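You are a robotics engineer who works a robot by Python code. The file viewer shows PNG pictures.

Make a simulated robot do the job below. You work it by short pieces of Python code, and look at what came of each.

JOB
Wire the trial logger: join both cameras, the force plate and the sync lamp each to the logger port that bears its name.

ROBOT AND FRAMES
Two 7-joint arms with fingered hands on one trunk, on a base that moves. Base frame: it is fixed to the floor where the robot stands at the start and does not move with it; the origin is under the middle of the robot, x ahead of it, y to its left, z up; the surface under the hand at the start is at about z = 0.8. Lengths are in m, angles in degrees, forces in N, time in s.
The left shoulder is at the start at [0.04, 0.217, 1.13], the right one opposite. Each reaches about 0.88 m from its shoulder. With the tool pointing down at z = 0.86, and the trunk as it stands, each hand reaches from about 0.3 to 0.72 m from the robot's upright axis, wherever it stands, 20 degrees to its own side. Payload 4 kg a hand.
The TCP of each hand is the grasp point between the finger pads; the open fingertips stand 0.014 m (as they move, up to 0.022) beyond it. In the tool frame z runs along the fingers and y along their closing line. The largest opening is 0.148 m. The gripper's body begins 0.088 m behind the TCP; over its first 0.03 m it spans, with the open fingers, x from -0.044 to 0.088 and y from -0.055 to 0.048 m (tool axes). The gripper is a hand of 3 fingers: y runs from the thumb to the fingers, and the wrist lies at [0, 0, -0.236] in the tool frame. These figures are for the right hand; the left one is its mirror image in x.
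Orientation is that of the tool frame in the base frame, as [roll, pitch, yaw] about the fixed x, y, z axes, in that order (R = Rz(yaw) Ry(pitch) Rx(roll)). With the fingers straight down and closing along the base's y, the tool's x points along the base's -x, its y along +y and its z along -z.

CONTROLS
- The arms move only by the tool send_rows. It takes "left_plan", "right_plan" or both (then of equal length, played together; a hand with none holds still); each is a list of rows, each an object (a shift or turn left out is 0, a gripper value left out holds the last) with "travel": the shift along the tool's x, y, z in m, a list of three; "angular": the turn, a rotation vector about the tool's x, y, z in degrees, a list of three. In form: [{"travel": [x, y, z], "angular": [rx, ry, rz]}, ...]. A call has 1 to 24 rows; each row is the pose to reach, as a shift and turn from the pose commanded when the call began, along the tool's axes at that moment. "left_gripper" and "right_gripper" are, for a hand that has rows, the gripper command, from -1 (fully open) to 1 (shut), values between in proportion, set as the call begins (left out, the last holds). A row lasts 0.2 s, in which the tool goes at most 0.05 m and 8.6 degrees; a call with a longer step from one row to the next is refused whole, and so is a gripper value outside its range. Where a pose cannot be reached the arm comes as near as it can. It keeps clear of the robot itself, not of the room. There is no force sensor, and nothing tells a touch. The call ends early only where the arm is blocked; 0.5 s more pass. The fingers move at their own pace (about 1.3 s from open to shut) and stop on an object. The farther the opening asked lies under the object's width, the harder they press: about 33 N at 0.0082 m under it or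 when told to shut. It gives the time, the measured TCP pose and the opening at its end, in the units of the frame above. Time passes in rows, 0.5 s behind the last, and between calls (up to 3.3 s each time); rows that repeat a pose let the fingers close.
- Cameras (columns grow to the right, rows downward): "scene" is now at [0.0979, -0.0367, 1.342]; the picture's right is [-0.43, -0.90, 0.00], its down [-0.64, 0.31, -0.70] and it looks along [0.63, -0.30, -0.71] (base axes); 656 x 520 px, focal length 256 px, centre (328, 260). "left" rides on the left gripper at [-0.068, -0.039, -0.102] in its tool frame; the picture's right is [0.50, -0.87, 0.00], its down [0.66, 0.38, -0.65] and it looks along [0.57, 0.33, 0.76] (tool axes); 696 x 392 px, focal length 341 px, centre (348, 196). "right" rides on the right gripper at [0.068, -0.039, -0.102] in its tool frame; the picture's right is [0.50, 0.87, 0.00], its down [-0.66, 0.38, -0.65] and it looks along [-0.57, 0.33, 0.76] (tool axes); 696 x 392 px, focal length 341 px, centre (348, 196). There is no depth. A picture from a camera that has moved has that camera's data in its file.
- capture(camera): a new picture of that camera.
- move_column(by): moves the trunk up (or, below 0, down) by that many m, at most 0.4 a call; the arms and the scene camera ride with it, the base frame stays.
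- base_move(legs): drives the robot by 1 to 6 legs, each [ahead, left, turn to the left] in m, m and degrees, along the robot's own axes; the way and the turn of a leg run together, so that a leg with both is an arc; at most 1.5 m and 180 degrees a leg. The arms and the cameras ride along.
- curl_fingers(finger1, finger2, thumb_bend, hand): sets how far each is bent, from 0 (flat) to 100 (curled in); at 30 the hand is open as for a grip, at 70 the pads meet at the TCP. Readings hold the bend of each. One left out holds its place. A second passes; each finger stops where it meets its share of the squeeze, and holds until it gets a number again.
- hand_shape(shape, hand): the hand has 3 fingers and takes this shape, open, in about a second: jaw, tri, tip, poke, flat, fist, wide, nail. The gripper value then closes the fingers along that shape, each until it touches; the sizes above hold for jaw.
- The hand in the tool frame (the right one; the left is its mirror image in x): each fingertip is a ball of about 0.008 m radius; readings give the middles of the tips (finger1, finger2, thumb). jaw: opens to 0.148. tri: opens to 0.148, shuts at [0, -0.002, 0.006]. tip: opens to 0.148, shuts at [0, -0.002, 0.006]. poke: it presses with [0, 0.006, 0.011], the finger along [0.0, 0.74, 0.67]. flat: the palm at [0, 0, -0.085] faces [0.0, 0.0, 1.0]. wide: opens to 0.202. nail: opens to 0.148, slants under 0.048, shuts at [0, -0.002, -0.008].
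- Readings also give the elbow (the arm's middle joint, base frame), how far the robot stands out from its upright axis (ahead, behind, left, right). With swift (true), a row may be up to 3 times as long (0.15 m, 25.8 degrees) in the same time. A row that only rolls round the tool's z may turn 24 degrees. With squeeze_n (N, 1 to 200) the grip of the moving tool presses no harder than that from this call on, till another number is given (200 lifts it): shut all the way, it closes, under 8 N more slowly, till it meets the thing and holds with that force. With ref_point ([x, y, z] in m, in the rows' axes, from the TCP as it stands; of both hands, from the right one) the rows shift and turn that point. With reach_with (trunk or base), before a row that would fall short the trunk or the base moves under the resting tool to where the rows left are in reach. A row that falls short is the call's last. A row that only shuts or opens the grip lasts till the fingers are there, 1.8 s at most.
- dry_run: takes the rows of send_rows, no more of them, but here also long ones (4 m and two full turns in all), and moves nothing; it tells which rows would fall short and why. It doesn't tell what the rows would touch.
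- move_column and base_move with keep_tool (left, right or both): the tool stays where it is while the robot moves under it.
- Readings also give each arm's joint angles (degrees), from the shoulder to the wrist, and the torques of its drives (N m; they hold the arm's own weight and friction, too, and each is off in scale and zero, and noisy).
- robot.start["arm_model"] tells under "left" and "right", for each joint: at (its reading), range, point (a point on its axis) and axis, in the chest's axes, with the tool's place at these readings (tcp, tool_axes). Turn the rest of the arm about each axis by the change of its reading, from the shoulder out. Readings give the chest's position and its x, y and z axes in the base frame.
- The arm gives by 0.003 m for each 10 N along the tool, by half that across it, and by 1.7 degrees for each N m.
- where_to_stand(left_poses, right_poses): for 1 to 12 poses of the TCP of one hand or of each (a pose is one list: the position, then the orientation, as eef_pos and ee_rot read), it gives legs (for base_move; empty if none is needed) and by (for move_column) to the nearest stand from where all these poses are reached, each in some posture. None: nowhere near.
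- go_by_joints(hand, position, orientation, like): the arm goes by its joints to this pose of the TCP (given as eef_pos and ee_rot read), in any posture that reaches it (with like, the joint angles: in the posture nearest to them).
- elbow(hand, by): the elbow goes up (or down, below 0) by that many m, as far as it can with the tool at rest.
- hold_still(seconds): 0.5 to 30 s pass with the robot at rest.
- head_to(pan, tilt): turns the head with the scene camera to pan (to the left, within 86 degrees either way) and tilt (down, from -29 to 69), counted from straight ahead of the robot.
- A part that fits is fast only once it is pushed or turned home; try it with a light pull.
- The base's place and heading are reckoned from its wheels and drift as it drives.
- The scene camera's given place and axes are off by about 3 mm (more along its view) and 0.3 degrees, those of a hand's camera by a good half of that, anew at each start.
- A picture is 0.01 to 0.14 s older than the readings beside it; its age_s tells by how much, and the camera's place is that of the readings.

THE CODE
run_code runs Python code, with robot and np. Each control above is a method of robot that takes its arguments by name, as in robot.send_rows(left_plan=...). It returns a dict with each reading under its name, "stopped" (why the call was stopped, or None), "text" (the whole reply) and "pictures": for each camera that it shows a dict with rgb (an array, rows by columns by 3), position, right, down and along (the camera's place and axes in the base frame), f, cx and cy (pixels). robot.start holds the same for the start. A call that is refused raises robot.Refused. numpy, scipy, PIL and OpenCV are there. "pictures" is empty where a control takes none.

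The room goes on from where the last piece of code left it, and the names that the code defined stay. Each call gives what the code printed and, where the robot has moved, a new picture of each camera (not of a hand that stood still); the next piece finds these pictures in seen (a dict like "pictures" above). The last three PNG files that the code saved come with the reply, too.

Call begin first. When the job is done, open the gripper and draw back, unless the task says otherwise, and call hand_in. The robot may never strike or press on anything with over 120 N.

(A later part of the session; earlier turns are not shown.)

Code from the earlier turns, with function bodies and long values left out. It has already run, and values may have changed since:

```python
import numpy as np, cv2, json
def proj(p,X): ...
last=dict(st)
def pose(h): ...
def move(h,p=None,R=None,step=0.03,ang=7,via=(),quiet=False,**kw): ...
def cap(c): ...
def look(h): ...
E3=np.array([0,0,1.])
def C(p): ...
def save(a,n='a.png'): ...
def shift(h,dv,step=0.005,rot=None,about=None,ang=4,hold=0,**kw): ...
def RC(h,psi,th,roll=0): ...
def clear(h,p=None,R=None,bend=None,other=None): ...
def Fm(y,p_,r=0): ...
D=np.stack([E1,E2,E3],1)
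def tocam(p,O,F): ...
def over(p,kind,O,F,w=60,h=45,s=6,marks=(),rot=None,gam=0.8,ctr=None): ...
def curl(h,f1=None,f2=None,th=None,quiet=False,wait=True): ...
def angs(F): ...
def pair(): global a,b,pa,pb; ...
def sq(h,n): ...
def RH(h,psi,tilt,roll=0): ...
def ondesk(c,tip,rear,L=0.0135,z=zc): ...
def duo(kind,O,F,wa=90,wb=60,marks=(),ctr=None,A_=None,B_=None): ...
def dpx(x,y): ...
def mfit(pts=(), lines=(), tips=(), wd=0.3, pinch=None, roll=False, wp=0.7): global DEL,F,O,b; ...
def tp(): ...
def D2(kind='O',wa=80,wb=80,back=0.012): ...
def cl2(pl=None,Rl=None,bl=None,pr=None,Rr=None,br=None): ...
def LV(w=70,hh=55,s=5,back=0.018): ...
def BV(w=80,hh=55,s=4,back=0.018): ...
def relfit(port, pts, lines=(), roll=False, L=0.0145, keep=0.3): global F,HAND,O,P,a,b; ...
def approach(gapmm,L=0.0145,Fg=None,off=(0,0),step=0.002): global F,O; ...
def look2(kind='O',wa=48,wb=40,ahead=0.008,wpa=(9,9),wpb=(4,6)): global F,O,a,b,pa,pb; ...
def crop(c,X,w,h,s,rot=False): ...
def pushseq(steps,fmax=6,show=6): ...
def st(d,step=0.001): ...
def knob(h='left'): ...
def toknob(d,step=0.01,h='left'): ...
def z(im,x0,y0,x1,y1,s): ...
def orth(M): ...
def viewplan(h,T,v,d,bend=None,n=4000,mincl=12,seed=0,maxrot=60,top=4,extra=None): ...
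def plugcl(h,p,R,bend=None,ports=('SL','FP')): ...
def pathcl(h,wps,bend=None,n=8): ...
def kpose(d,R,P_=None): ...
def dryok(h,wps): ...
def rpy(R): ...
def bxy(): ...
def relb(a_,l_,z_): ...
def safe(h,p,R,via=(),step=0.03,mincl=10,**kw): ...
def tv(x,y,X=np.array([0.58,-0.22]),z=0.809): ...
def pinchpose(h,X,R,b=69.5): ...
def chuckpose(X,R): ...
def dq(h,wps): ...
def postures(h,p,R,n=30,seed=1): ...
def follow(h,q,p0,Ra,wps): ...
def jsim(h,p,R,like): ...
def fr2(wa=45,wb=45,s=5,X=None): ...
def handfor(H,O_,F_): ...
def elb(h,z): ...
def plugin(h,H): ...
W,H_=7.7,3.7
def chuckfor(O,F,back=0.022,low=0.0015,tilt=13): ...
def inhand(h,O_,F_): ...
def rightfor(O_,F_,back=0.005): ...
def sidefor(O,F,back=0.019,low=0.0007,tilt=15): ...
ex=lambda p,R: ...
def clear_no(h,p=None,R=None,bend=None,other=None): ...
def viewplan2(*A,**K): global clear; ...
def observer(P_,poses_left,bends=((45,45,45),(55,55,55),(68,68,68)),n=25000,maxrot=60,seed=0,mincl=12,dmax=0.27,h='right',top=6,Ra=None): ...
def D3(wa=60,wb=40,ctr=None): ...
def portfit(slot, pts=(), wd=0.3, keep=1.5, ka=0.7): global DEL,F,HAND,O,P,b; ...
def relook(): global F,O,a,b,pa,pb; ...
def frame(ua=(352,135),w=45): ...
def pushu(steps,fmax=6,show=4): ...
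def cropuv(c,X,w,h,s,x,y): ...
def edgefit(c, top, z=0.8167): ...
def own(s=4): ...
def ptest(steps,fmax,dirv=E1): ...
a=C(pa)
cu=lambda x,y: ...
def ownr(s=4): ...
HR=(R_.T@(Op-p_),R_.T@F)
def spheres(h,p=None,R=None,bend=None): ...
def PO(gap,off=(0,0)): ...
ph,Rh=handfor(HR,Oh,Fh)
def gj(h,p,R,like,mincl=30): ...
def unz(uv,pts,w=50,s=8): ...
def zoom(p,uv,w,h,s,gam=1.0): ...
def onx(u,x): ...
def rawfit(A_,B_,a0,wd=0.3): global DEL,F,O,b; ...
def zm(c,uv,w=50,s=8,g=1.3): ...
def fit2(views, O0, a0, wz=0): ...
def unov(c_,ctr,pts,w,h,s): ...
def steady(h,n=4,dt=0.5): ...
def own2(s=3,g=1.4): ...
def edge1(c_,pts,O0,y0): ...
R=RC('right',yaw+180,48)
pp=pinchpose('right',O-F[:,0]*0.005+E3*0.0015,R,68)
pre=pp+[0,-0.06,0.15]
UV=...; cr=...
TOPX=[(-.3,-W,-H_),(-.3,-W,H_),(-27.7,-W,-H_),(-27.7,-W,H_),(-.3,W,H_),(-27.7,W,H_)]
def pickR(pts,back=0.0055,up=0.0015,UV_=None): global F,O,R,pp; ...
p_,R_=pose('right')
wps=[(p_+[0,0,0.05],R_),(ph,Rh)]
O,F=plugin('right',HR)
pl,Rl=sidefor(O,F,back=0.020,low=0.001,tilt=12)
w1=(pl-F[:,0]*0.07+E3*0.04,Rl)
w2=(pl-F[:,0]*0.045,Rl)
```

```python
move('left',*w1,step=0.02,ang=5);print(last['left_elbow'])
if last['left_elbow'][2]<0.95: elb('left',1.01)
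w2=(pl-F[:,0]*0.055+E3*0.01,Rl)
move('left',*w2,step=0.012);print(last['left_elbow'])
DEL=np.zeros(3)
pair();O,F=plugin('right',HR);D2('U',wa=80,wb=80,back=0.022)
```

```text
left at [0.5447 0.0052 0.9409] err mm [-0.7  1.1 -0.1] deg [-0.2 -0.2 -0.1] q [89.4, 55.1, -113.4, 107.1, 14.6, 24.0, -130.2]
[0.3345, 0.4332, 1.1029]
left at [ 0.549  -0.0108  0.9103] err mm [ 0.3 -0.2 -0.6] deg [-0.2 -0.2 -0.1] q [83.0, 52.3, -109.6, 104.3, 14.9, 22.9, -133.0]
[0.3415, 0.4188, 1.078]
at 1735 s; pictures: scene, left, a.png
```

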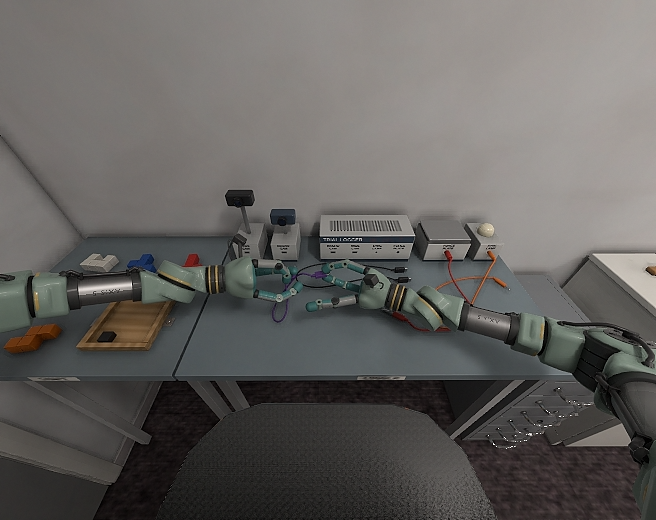

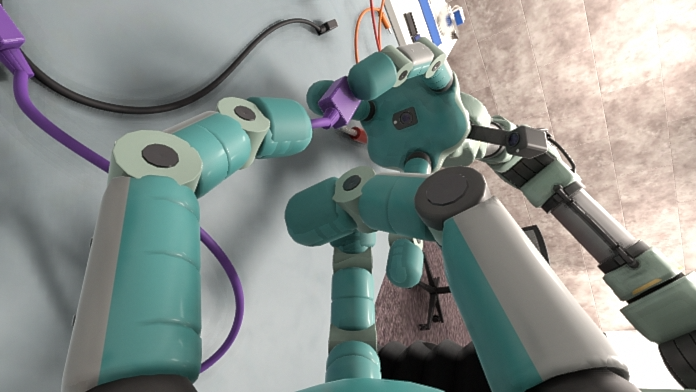

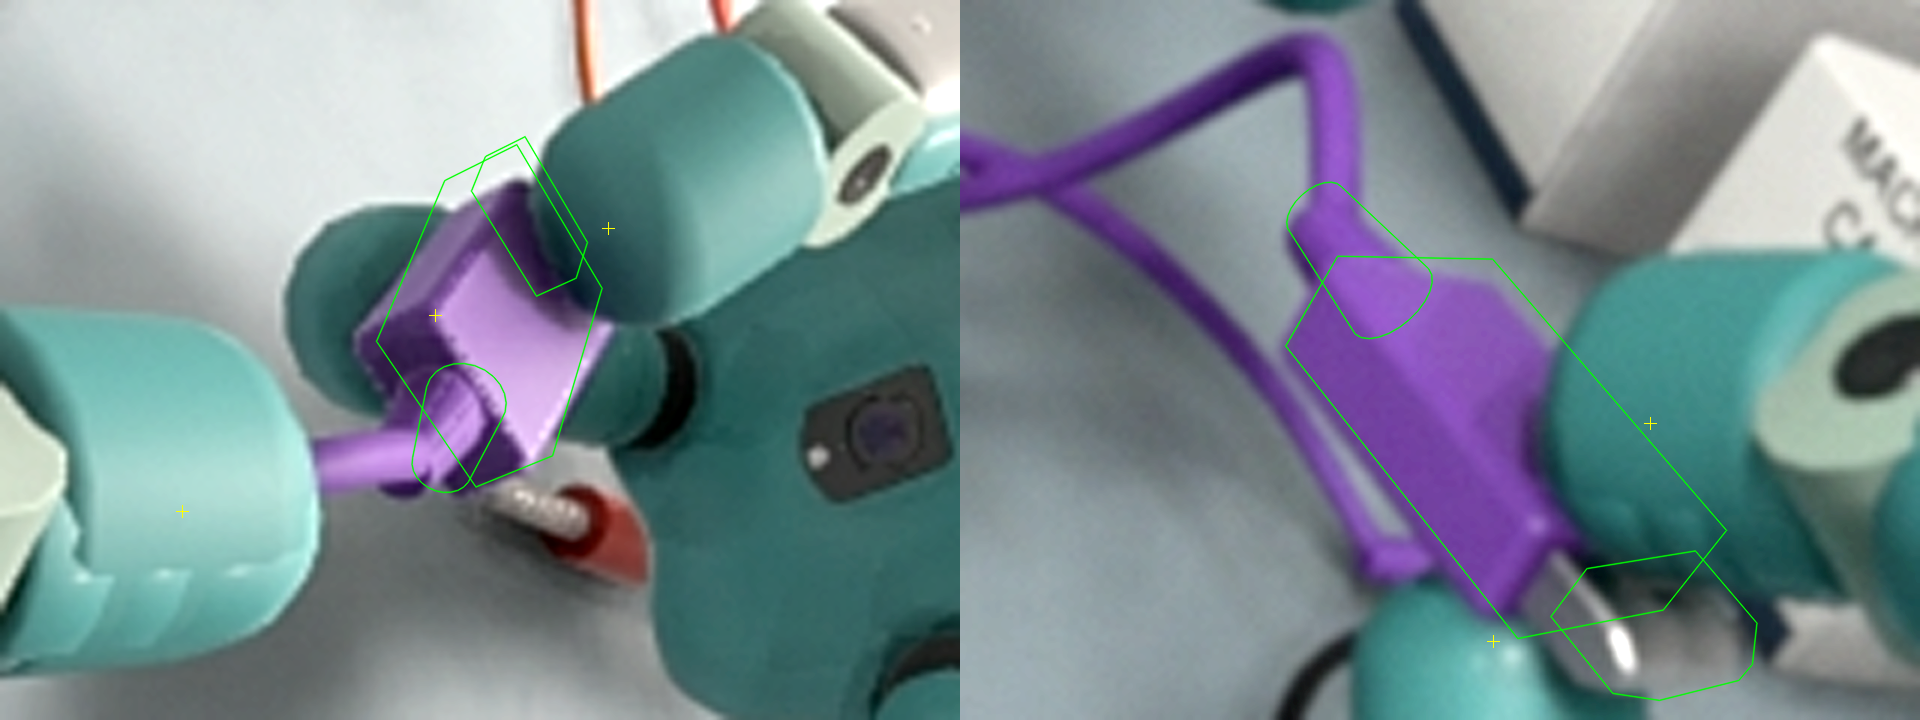

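```python
mfit(pts=[(432,298,(-27.7,W,H_)),(355,340,(-27.7,W,-H_)),(528,468,(-27.7,-W,H_)),(522,180,(-.3,W,H_)),(615,330,(-.3,-W,H_)),(1498,615,(-.3,-W,-H_)),(1537,525,(-.3,-W,H_)),(1288,345,(-27.7,-W,-H_)),(1492,280,(-27.7,W,H_)),(1628,668,(9.5,-5.5,0.7),0.5)],tips=[(615,240),(375,300)],roll=True,wd=0.3)
HR2=inhand('right',O,F)
pl,Rl=sidefor(O,F,back=0.021,low=0.002,tilt=12)
wa_=(pl-F[:,0]*0.03+F[:,2]*0.022,Rl);wb_=(pl-F[:,0]*0.010+F[:,2]*0.020,Rl);wc_=(pl-F[:,0]*0.008,Rl)
print([cl2(pl=w[0],Rl=w[1]) for w in (wa_,wb_,wc_,(pl,Rl))],dq('left',[wa_,wb_,wc_]))
move('left',*wb_,via=[wa_],step=0.006);i1=fr2(70,70,3)
move('left',*wc_,step=0.004)
pair();O,F=plugin('right',HR2);tp();D2('U',wa=80,wb=80,back=0.022)
```

```text
d [ 1.3  3.9 -0.5] dO [-2.7  2.7  1.1] ypr [-80.2   3.6  -1.2] res [-0.4  1.5  0.7 -0.1 -0.9 -0.5  1.3 -0.5 -0.8 -1.  -1.9 -0.2  1.1  0.1 -0.2 -0.3  0.7  0.1  0.1  0.3 -2.4 -0.8  3.   1.6]
right tips [[-5.3, 2.5, 8.5], [-5.8, 1.9, -11.5], [-56.0, -89.4, -0.1]] 
left tips [[-76.2, 14.8, 9.5], [-69.4, -31.2, 8.5], [-97.4, -11.1, 10.2]]
[(np.float64(33.0), 11, 11), (np.float64(15.2), 11, 11), (np.float64(12.7), 11, 23), (np.float64(6.9), 11, 23)] ok
left at [ 0.562  -0.0507  0.9171] err mm [ 1.  -1.1 -0.8] deg [ 0.2  0.3 -0.1] q [83.5, 43.6, -110.5, 93.1, 9.4, 36.5, -131.9]
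left at [ 0.56   -0.051   0.8988] err mm [-0.8  1.9  0.7] deg [ 0.2  0.3 -0.1] q [81.2, 42.8, -110.6, 91.7, 10.3, 37.3, -135.1]
right tips [[-5.3, 2.5, 8.5], [-5.8, 1.9, -11.5], [-56.0, -89.4, -0.1]] 
left tips [[-32.7, 22.5, -5.2], [-32.1, -24.0, -4.6], [-60.2, 0.2, -4.2]]
at 1740 s; pictures: scene, left, a.png
```

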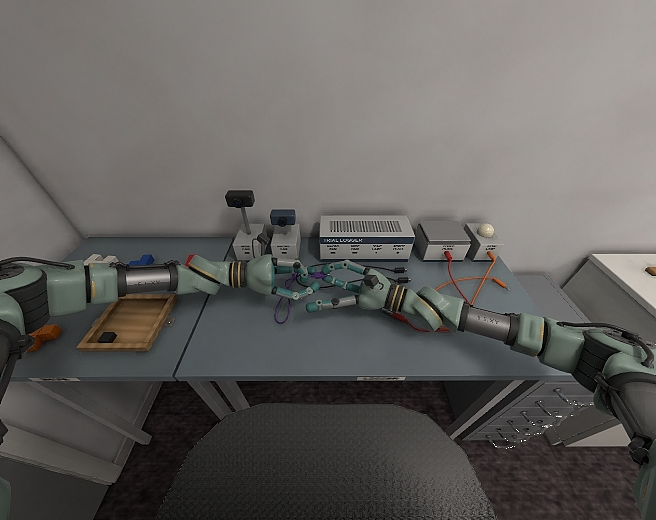

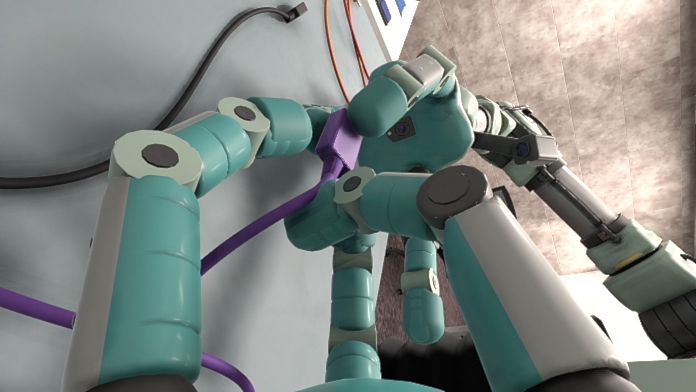

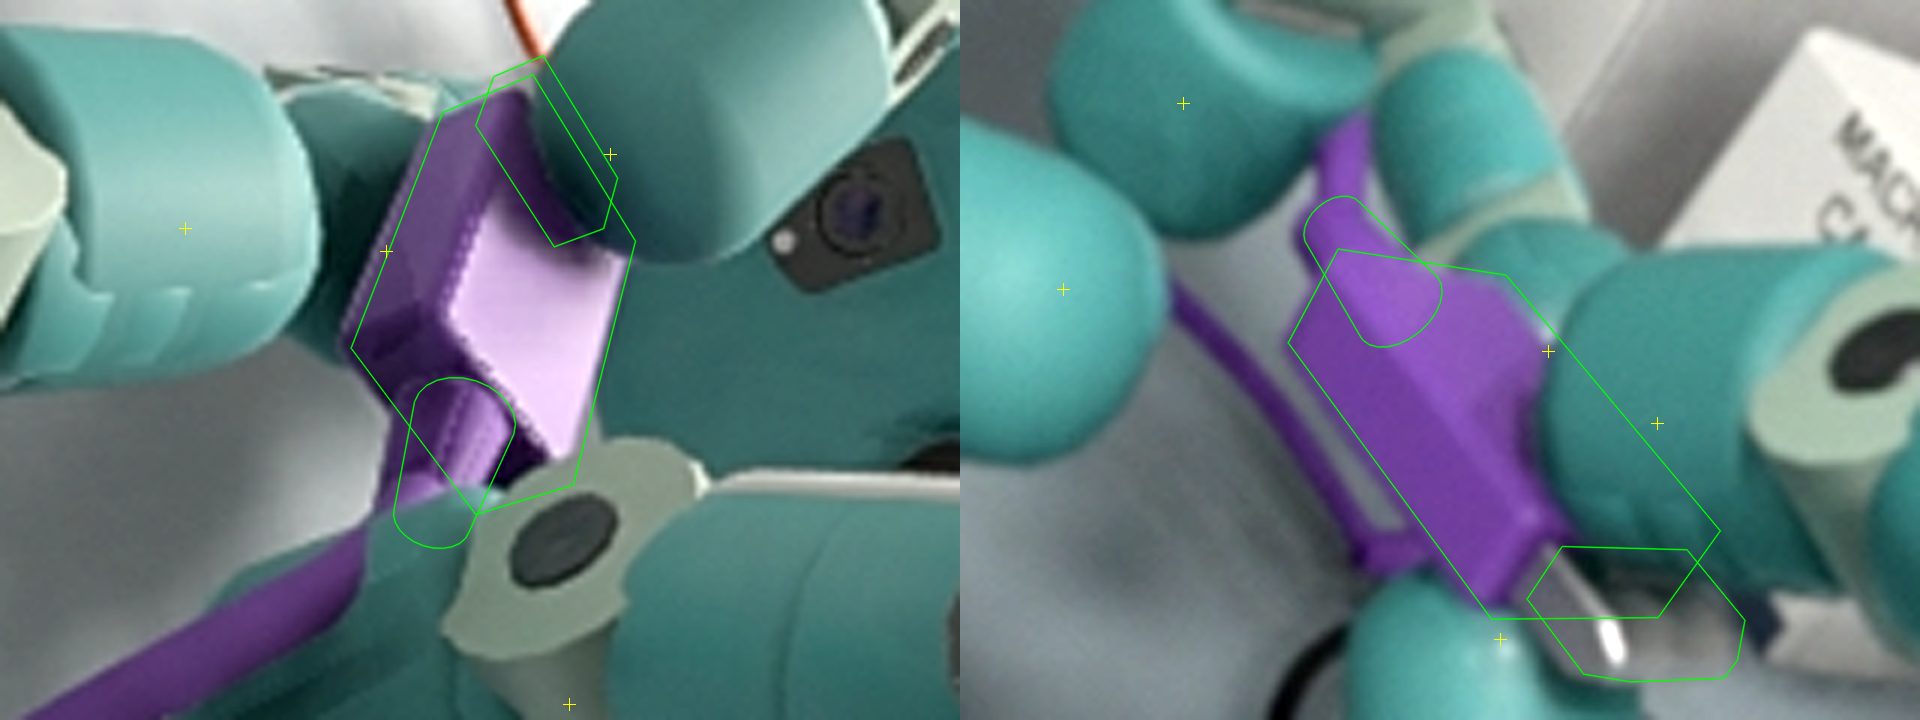

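```python
mfit(pts=[(445,315,(-27.7,W,H_)),(340,338,(-27.7,W,-H_)),(523,92,(-.3,W,H_)),(438,120,(-.3,W,-H_)),(625,255,(-.3,-W,H_)),(1490,612,(-.3,-W,-H_)),(1530,520,(-.3,-W,H_)),(1288,340,(-27.7,-W,-H_)),(1497,280,(-27.7,W,H_)),(1618,665,(9.5,-5.5,0.7),0.5)],tips=[(1050,290)],roll=True,wd=0.3)
HR2=inhand('right',O,F)
pl,Rl=sidefor(O,F,back=0.022,low=0.0015,tilt=12)
sq('left',7);curl('left',63,63)
move('left',pl,Rl,step=0.003)
pair();O,F=plugin('right',HR2);tp();D2('U',wa=80,wb=80,back=0.022)
```

```text
d [ 0.9  0.7 -0.4] dO [ 0.1  1.  -0.4] ypr [-81.7   4.    0.8] res [-1.  -0.2  0.7  1.1  0.7 -0.8  0.6 -0.1 -0.9 -0.4 -1.6 -0.4  0.7  0.3  0.2  0.4  0.5 -0.4  0.1  0.2  0.5 -0. ]
right tips [[-5.0, 3.4, 8.4], [-5.6, 2.2, -11.6], [-53.3, -89.9, 3.2]] 
left tips [[-32.2, 21.3, -5.4], [-30.5, -25.1, -3.3], [-59.2, -1.6, -3.5]]
bend [63.0, 63.0, 88.0] tips [[-18.0, 10.4, 5.4], [19.0, 10.0, 6.1], [-0.3, 17.8, -21.0]]
left at [ 0.5624 -0.0591  0.8974] err mm [ 0.5 -0.1 -1.1] deg [-0.  -0.1  0.4] q [80.0, 41.5, -109.3, 90.2, 9.2, 38.3, -137.0]
right tips [[-5.0, 3.4, 8.4], [-5.8, 4.2, -11.9], [-53.3, -89.9, 3.2]] 
left tips [[-23.3, 18.5, -3.3], [-22.5, -18.5, -3.1], [-47.1, -0.1, -6.0]]
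at 1746 s; pictures: scene, left, a.png
```

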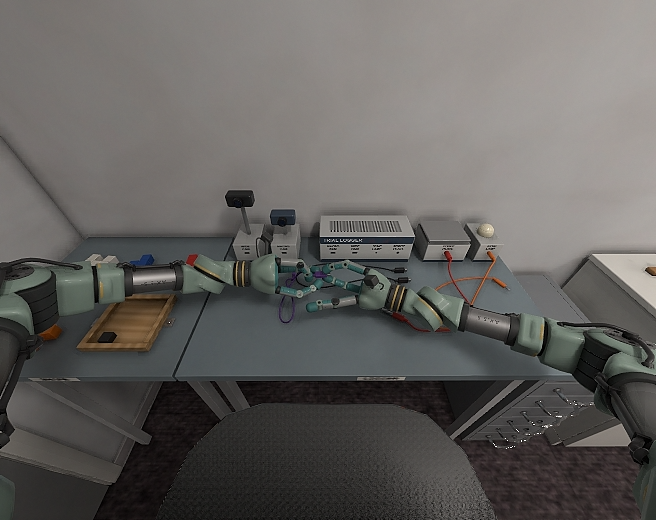

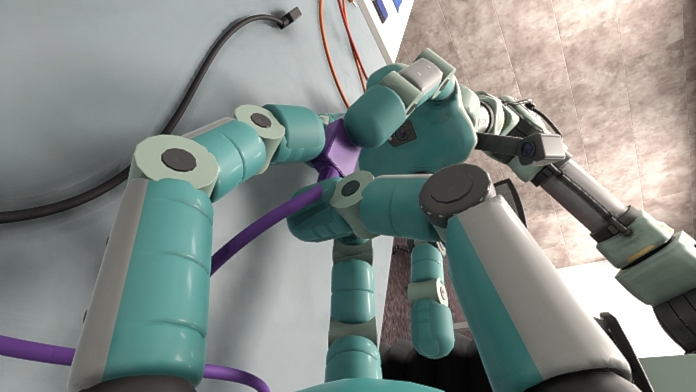

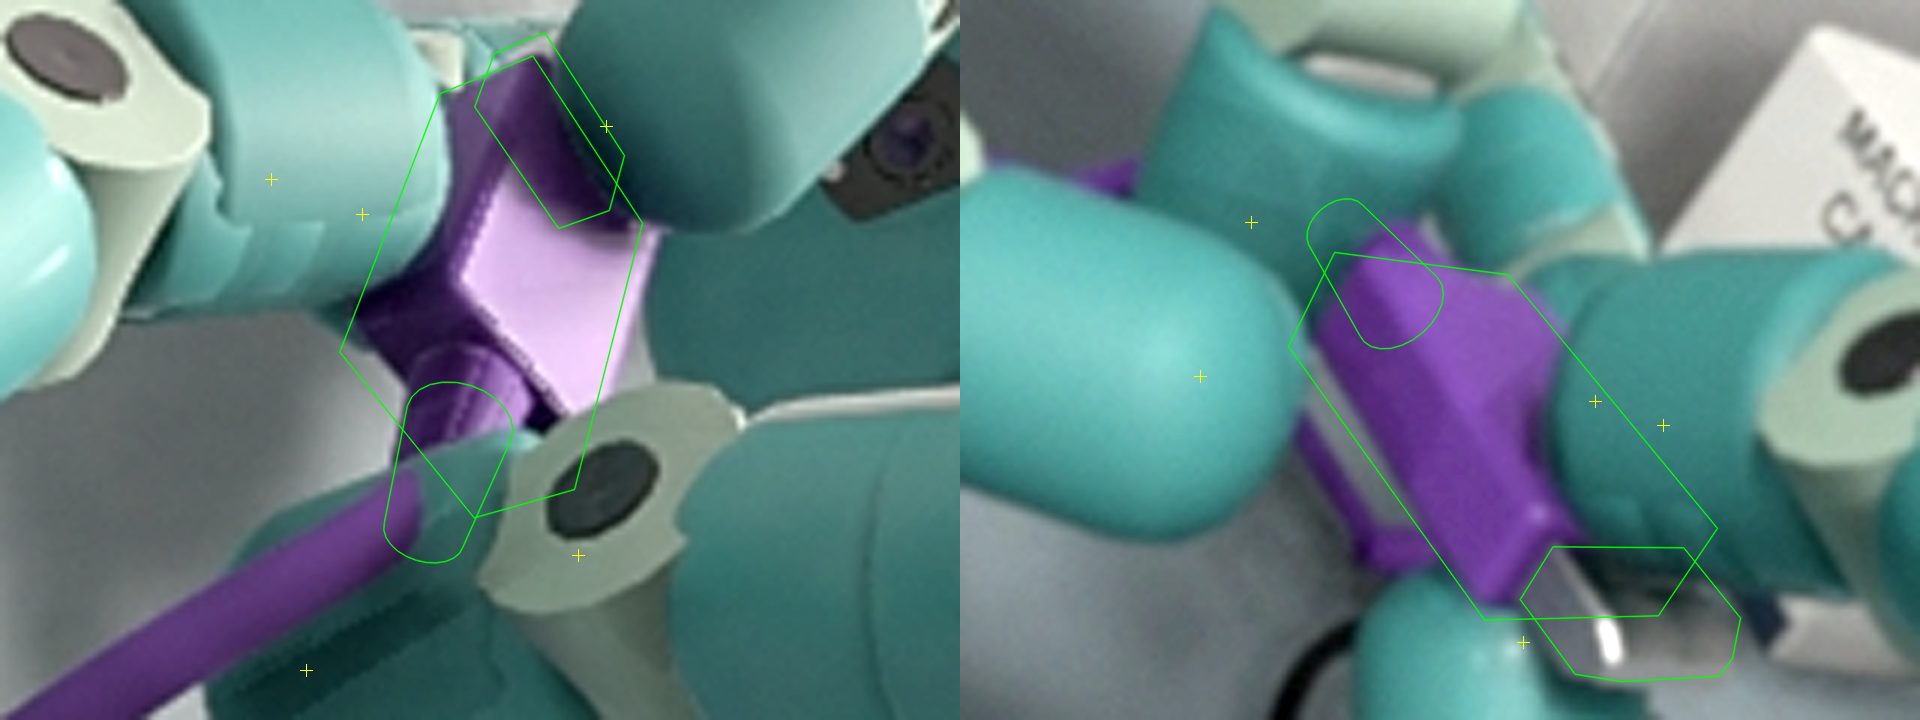

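```python
mfit(pts=[(457,277,(-27.7,W,H_)),(352,308,(-27.7,W,-H_)),(548,55,(-.3,W,H_)),(658,235,(-.3,-W,H_)),(1492,612,(-.3,-W,-H_)),(1535,515,(-.3,-W,H_)),(1312,335,(-27.7,-W,-H_)),(1365,255,(-27.7,-W,H_),0.5),(1530,285,(-27.7,W,H_),0.5),(1612,662,(9.5,-5.5,0.7),0.5)],tips=[(1175,375)],roll=True,wd=0.3)
HR2=inhand('right',O,F);D2('U',wa=80,wb=80,back=0.022)
```

```text
d [ 1.8  1.6 -0.9] dO [-0.8 -0.7  1.2] ypr [-86.5   3.7   2. ] res [-0.9  0.1  0.4  0.4  1.2 -0.  -0.8 -1.4 -1.5 -0.7  0.3  0.4  0.5  0.4 -0.6 -0.5  0.5 -0.5  0.3  0.5  1.3  0.3]
right tips [[-7.7, 5.5, 6.3], [-8.5, 6.0, -14.0], [-47.7, -91.8, 2.4]] 
left tips [[-25.6, 17.0, -4.8], [-21.5, -19.8, -4.0], [-47.7, -3.6, -7.2]]
at 1746 s; pictures: a.png
```

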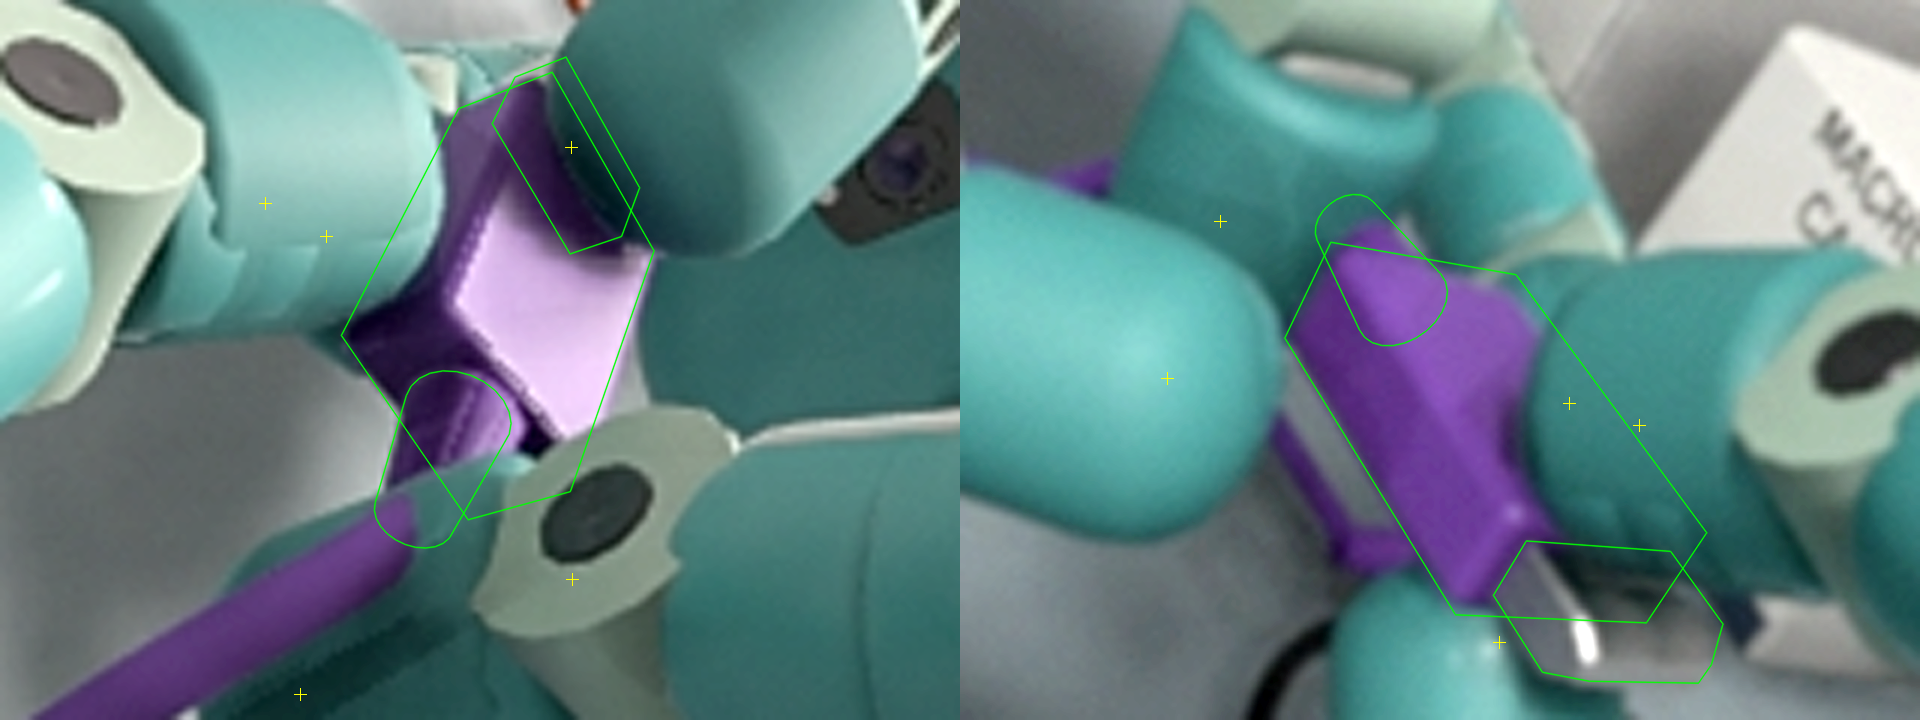

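```python
curl('left',None,None,91)
pl,Rl=sidefor(O,F,back=0.0215,low=0.0005,tilt=12);print(cl2(pl=pl,Rl=Rl,bl=(65,65,91)))
move('left',pl,Rl,step=0.002)
ims=[fr2()];tp()
for n in (64.5,65.5,66.5):
    curl('left',n,n);ims.append(fr2())
    if steady('left',2)>2: break
tp();save(np.hstack(ims))
```

```text
bend [63.0, 63.0, 92.0] tips [[-18.2, 11.1, 6.5], [19.0, 10.0, 6.1], [0.5, 22.4, -23.9]]
(np.float64(-1.6), 11, 11)
left at [ 0.5631 -0.0597  0.9002] err mm [-0.2  0.8 -0.3] deg [ 0.2  0.1 -0.2] q [82.2, 39.0, -111.7, 84.8, 3.5, 47.3, -136.7]
right tips [[-8.3, 5.4, 6.6], [-9.3, 4.0, -13.7], [-48.4, -91.8, 2.7]] 
left tips [[-22.2, 17.9, -2.8], [-22.5, -19.2, -1.6], [-54.3, -0.6, -7.4]]
bend [63.0, 64.0, 92.0] tips [[-17.7, 11.2, 5.8], [16.9, 8.1, 5.3], [0.5, 22.8, -24.5]]
left tips [[-16.3, 8.9, 5.8], [16.9, 8.1, 5.3], [-0.3, 21.9, -23.7]] swing [1.5 0.  0. ]
bend [65.0, 65.0, 93.0] tips [[-15.0, 9.0, 5.9], [14.8, 9.2, 6.3], [0.2, 22.7, -24.7]]
left tips [[-14.6, 8.2, 6.4], [14.6, 7.8, 6.0], [0.0, 22.2, -25.5]] swing [0. 0. 0.]
bend [64.0, 66.0, 93.0] tips [[-16.0, 9.4, 8.2], [14.7, 9.7, 6.3], [0.3, 22.2, -22.5]]
left tips [[-16.0, 9.4, 8.2], [14.7, 9.7, 6.3], [0.3, 22.2, -22.5]] swing [0. 0. 0.]
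right tips [[-7.9, 5.4, 6.4], [-8.9, 3.8, -13.9], [-48.2, -91.8, 2.6]] 
left tips [[-19.6, 15.0, -0.5], [-21.6, -15.7, -0.3], [-52.4, -1.2, -6.5]]
at 1760 s; pictures: scene, left, a.png
```

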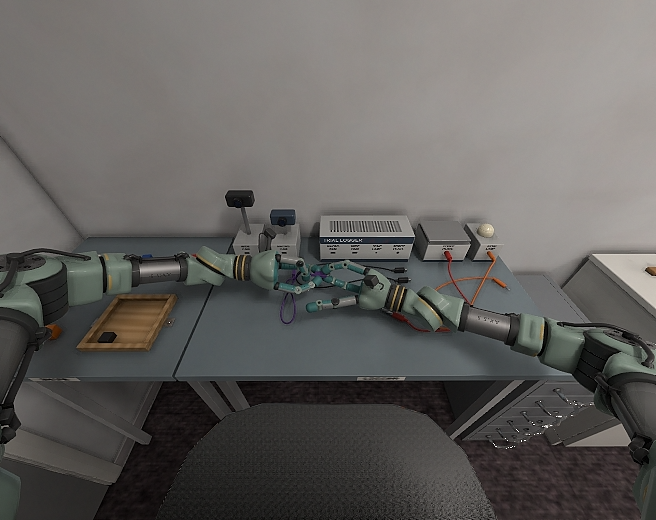

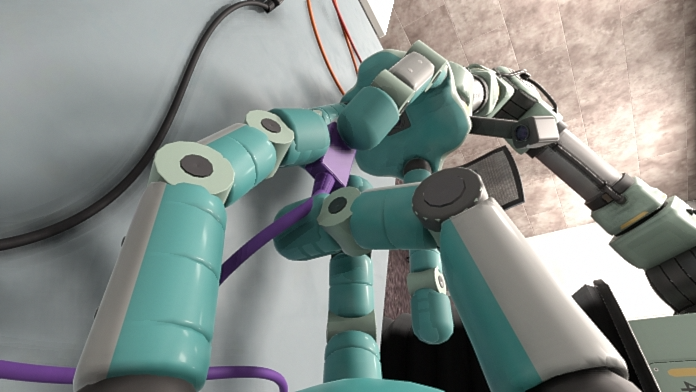

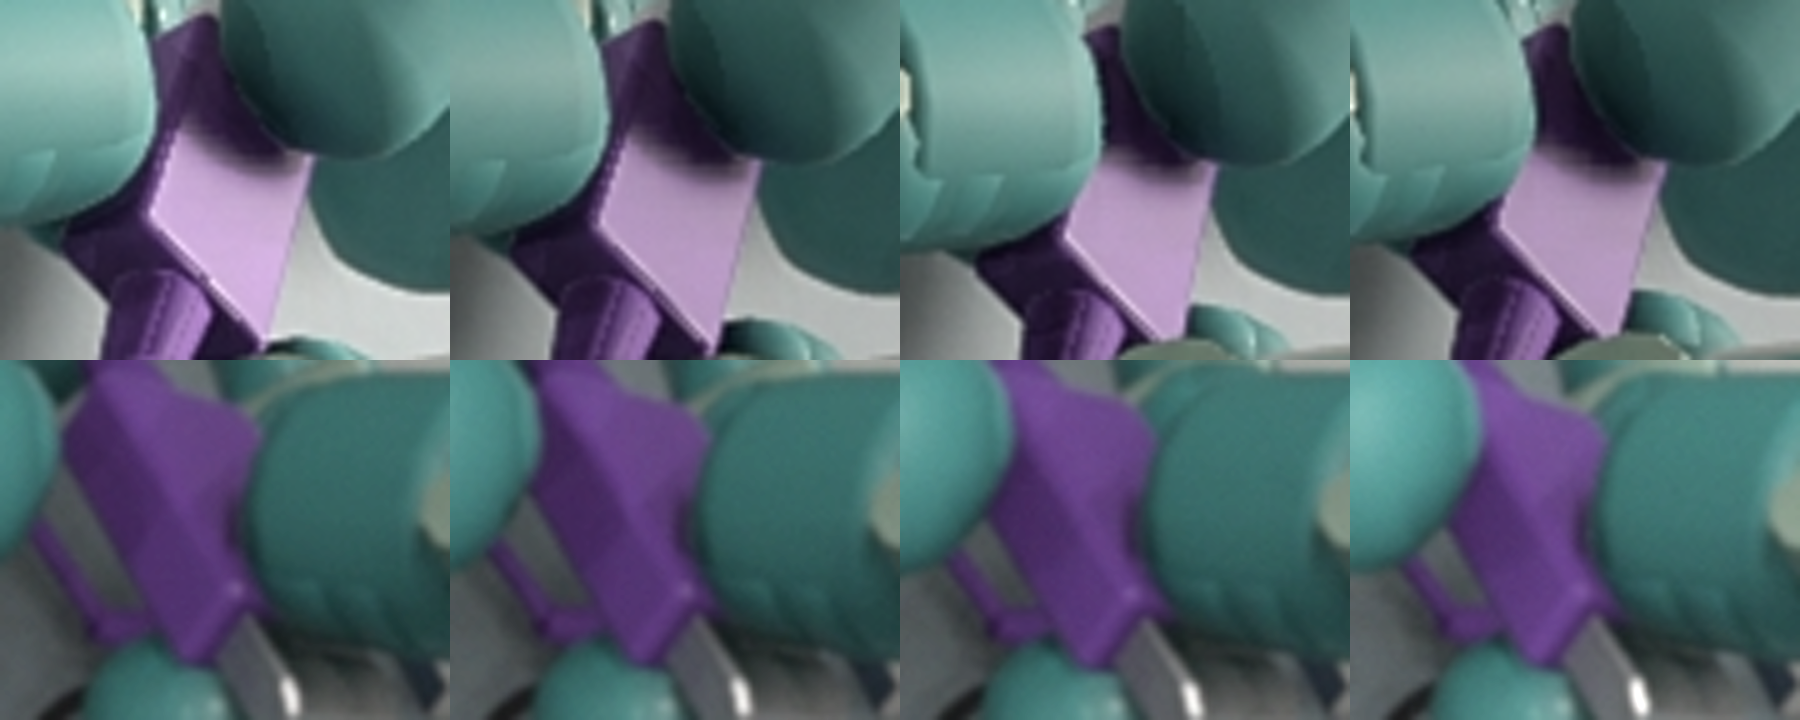

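```python
ims=[]
for n in (66.3,64,60):
    curl('right',n,n);ims.append(fr2())
    if steady('left',2)>2.5: break
save(np.hstack(ims),'b.png')
pair();D2('U',wa=70,wb=70,back=0.018)
```

```text
bend [66.0, 66.0, 23.0] tips [[14.2, 7.2, 6.6], [-13.3, 7.5, 6.1], [-0.2, -99.8, -3.5]]
left tips [[-16.6, 10.9, 8.3], [14.1, 8.1, 6.1], [0.3, 22.2, -22.5]] swing [0. 0. 0.]
bend [64.0, 64.0, 23.0] tips [[16.9, 8.9, 6.3], [-17.0, 8.7, 6.0], [-0.2, -99.8, -3.5]]
left tips [[-16.6, 10.9, 8.3], [14.1, 8.1, 6.1], [0.3, 22.2, -22.5]] swing [0. 0. 0.]
bend [60.0, 60.0, 23.0] tips [[23.1, 12.7, 6.3], [-22.8, 12.9, 6.5], [-0.2, -99.8, -3.5]]
left tips [[-16.6, 10.9, 8.3], [14.1, 8.1, 6.1], [0.3, 22.2, -22.5]] swing [0. 0. 0.]
at 1770 s; pictures: scene, right, b.png, a.png
```

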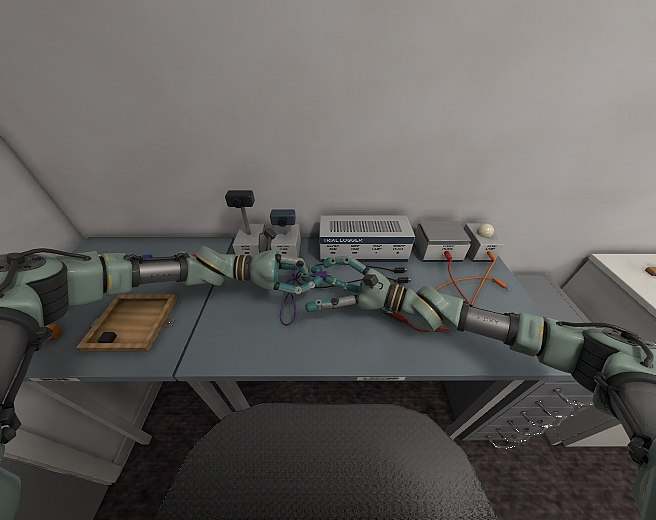

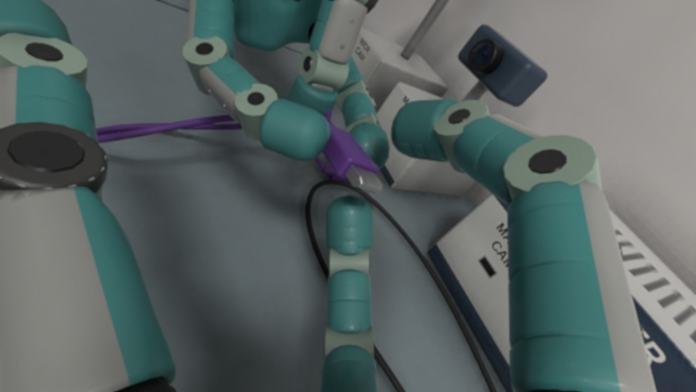

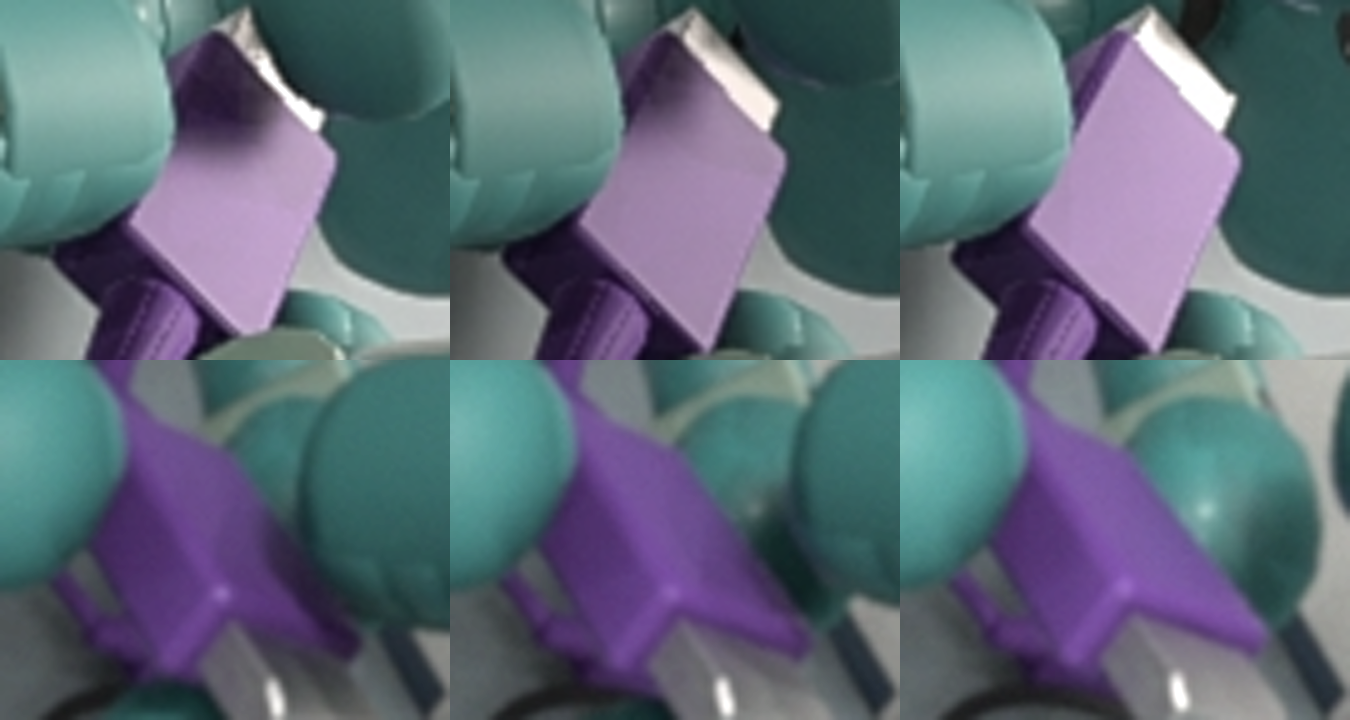

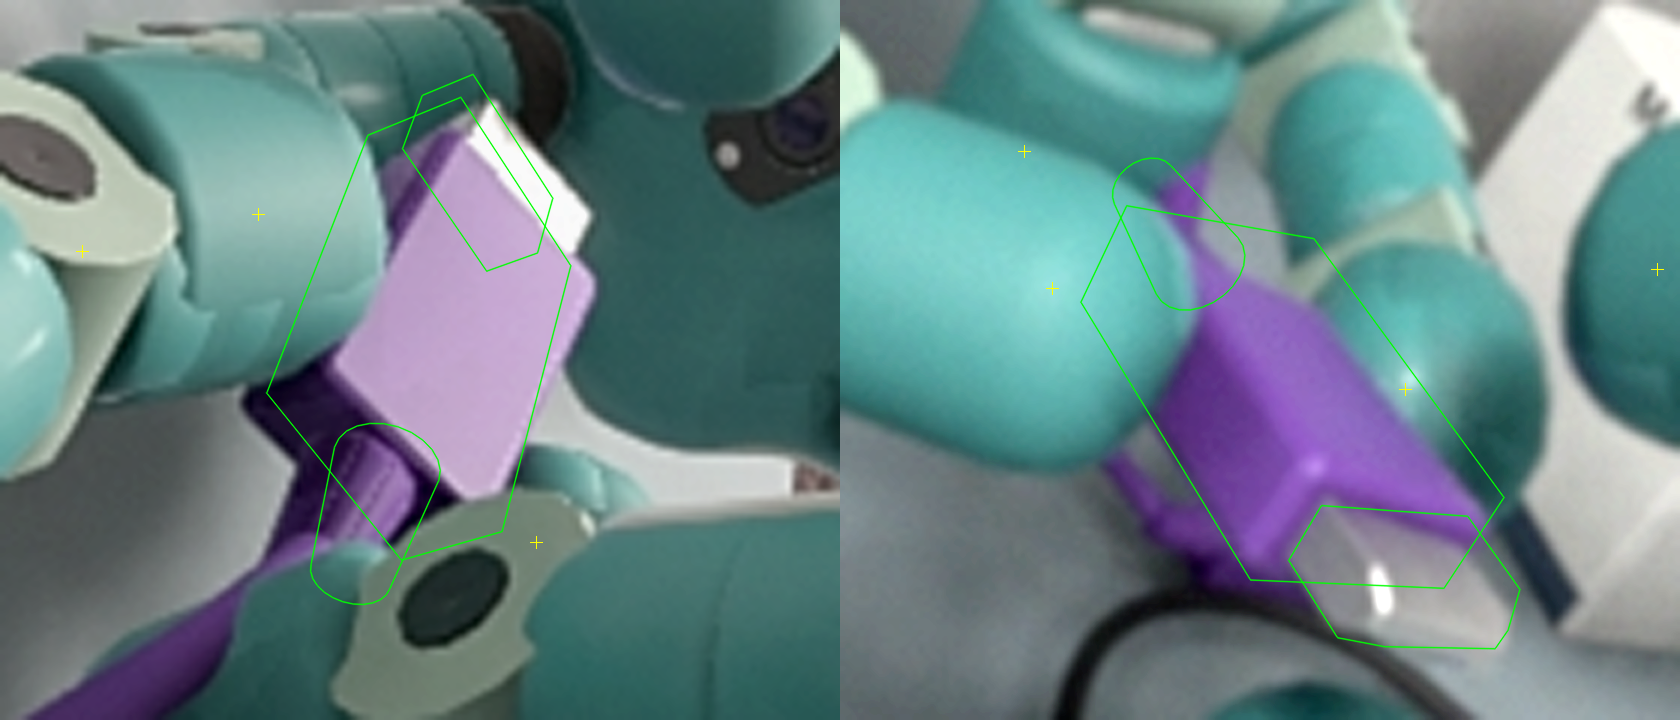

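```python
mfit(pts=[(330,362,(-27.7,W,H_)),(240,405,(-27.7,W,-H_)),(458,130,(-.3,W,H_)),(598,280,(-.3,-W,H_)),(485,505,(-27.7,-W,H_),0.5),(1318,465,(-.3,-W,H_)),(1250,572,(-.3,-W,-H_)),(1490,525,(-.3,W,H_)),(1312,300,(-27.7,W,H_)),(1385,605,(9.5,-5.5,0.7),0.5)],tips=[(1070,305),(1425,375)],roll=True,wd=0.3,pinch='left')
HL=inhand('left',O,F);print(np.round(HL[0]*1e3,1),np.round(HL[1],2),'relief end in tool',np.round((HL[0]-HL[1][:,0]*0.038)*1e3,1))
print(angs(pose('left')[1]@RH('left',0,0).T@Fm(0,0,0)))
D2('U',wa=70,wb=70,back=0.018)
```

```text
d [-0.9  0.9 -0.6] dO [-2.7 -0.8  0. ] ypr [-90.8   8.8  -7.9] res [-0.7  0.1  1.5 -0.3  0.4 -1.  -1.2 -0.1 -0.4  1.9 -0.3  0.2 -0.2 -1.6  0.3  0.5  0.   0.4  0.2  1.   0.3 -1.1 -0.1  1.5  0.6]
right tips [[-4.7, 10.3, 22.0], [-11.7, 16.6, -23.0], [-43.7, -93.5, -9.6]] 
left tips [[-21.8, 16.3, 2.7], [-21.0, -14.5, 0.4], [-53.3, -2.2, -2.3]]
[ 1.3  4.4 27.9] [[ 0.07 -0.98 -0.18]
 [-0.3   0.15 -0.94]
 [ 0.95  0.12 -0.28]] relief end in tool [-1.2 15.8 -8.3]
[-86.3195  -8.3953   1.9206]
at 1770 s; pictures: a.png
```

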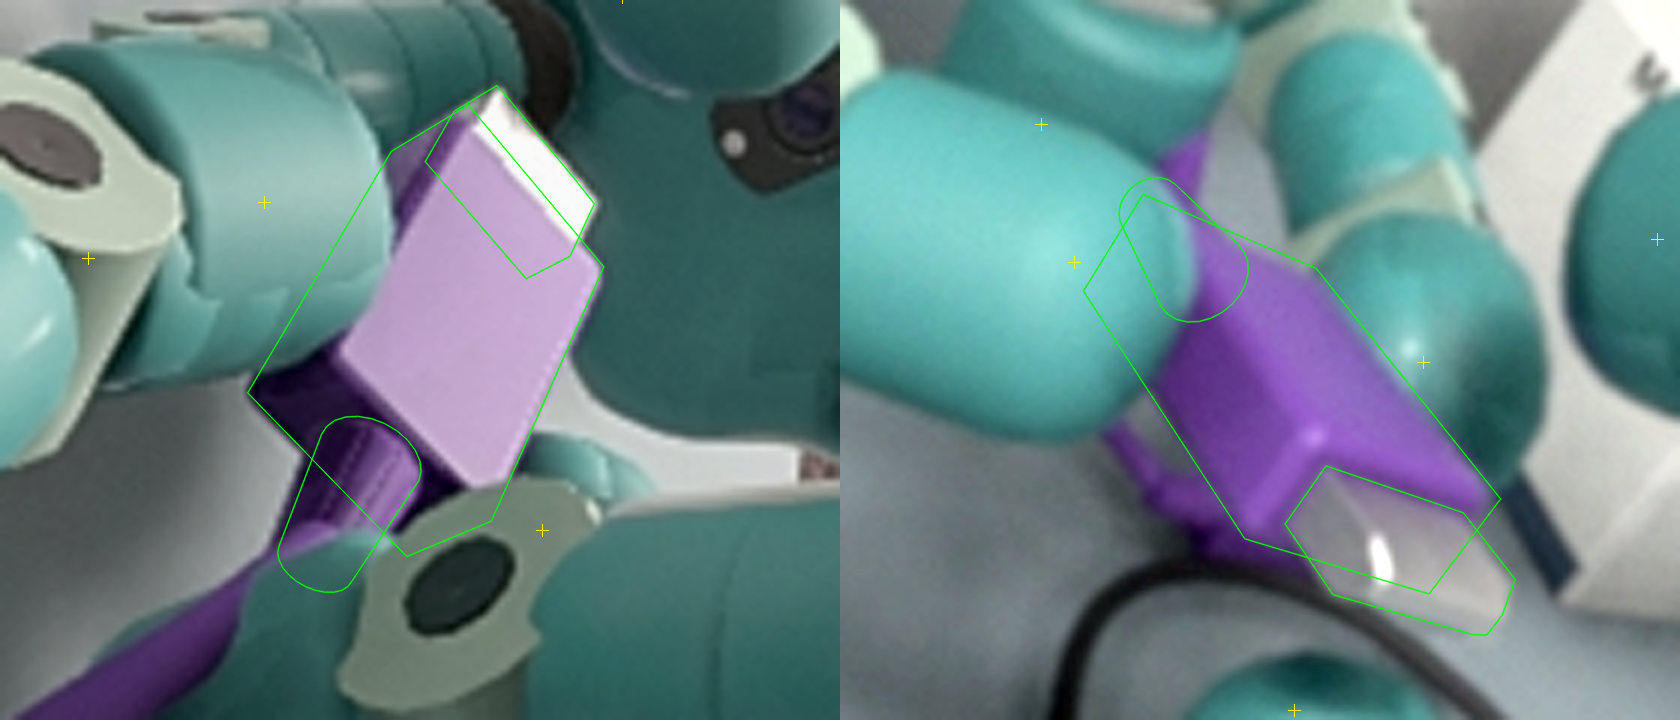

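```python
HAND=tocam(a,O,F)
def ownl(s=4): return zm(cap('left'),(335,165),w=55,s=s,g=1.0)
i1=ownl()
curl('left',None,None,87);i2=ownl()
p_,R_=pose('right');dv=-R_[:,2]*0.04+F[:,0]*0.02
print([cl2(pr=p_+dv*k,Rr=R_)[0] for k in (0,0.25,0.5,1)])
curl('right',57,57,quiet=True)
shift('right',dv,step=0.008);print(cl2())
curl('right',68,68,68,quiet=True)
p_,R_=pose('right');print(safe('right',p_+[0,-0.06,0.07],R_,step=0.02))
save(np.hstack([i1,i2,ownl()]))
O,F=plugin('left',HL)
w1=handfor(HL,O+[0.01,0.02,0.0],Fm(-55,4,-4));w2=handfor(HL,PO(75,(-30,30)),Fm(-22,0,0));w3=handfor(HL,PO(60,(0,12)),D);w4=handfor(HL,PO(15),D)
WP=[w1,w2,w3,w4]
for w in WP: print(np.round(w[0],3),clear('left',*w))
print(dq('left',WP))
```

```text
bend [64.0, 65.0, 89.0] tips [[-16.2, 9.6, 6.7], [13.9, 8.2, 7.2], [-0.1, 19.2, -17.6]]
[np.float64(5.4), np.float64(16.8), np.float64(29.9), np.float64(53.9)]
(np.float64(57.0), 23, 11)
right at [ 0.5351 -0.202   0.9623] err mm [ 0.5 -0.9 -0.8] deg [ 0.1 -0.1  0.2] q [73.1, 59.6, -95.8, 108.2, -141.7, -24.9, -42.8]
True
[ 0.556 -0.046  0.903] {'desk': 72, 'MC': 127, 'other': 133}
[0.599 0.013 0.883] {'desk': 52, 'MC': 94, 'other': 192}
[0.615 0.032 0.865] {'desk': 34, 'MC': 85, 'other': 175}
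[0.66  0.028 0.853] {'desk': 22, 'MC': 40, 'other': 167}
ok
at 1779 s; pictures: scene, right, left, a.png
```

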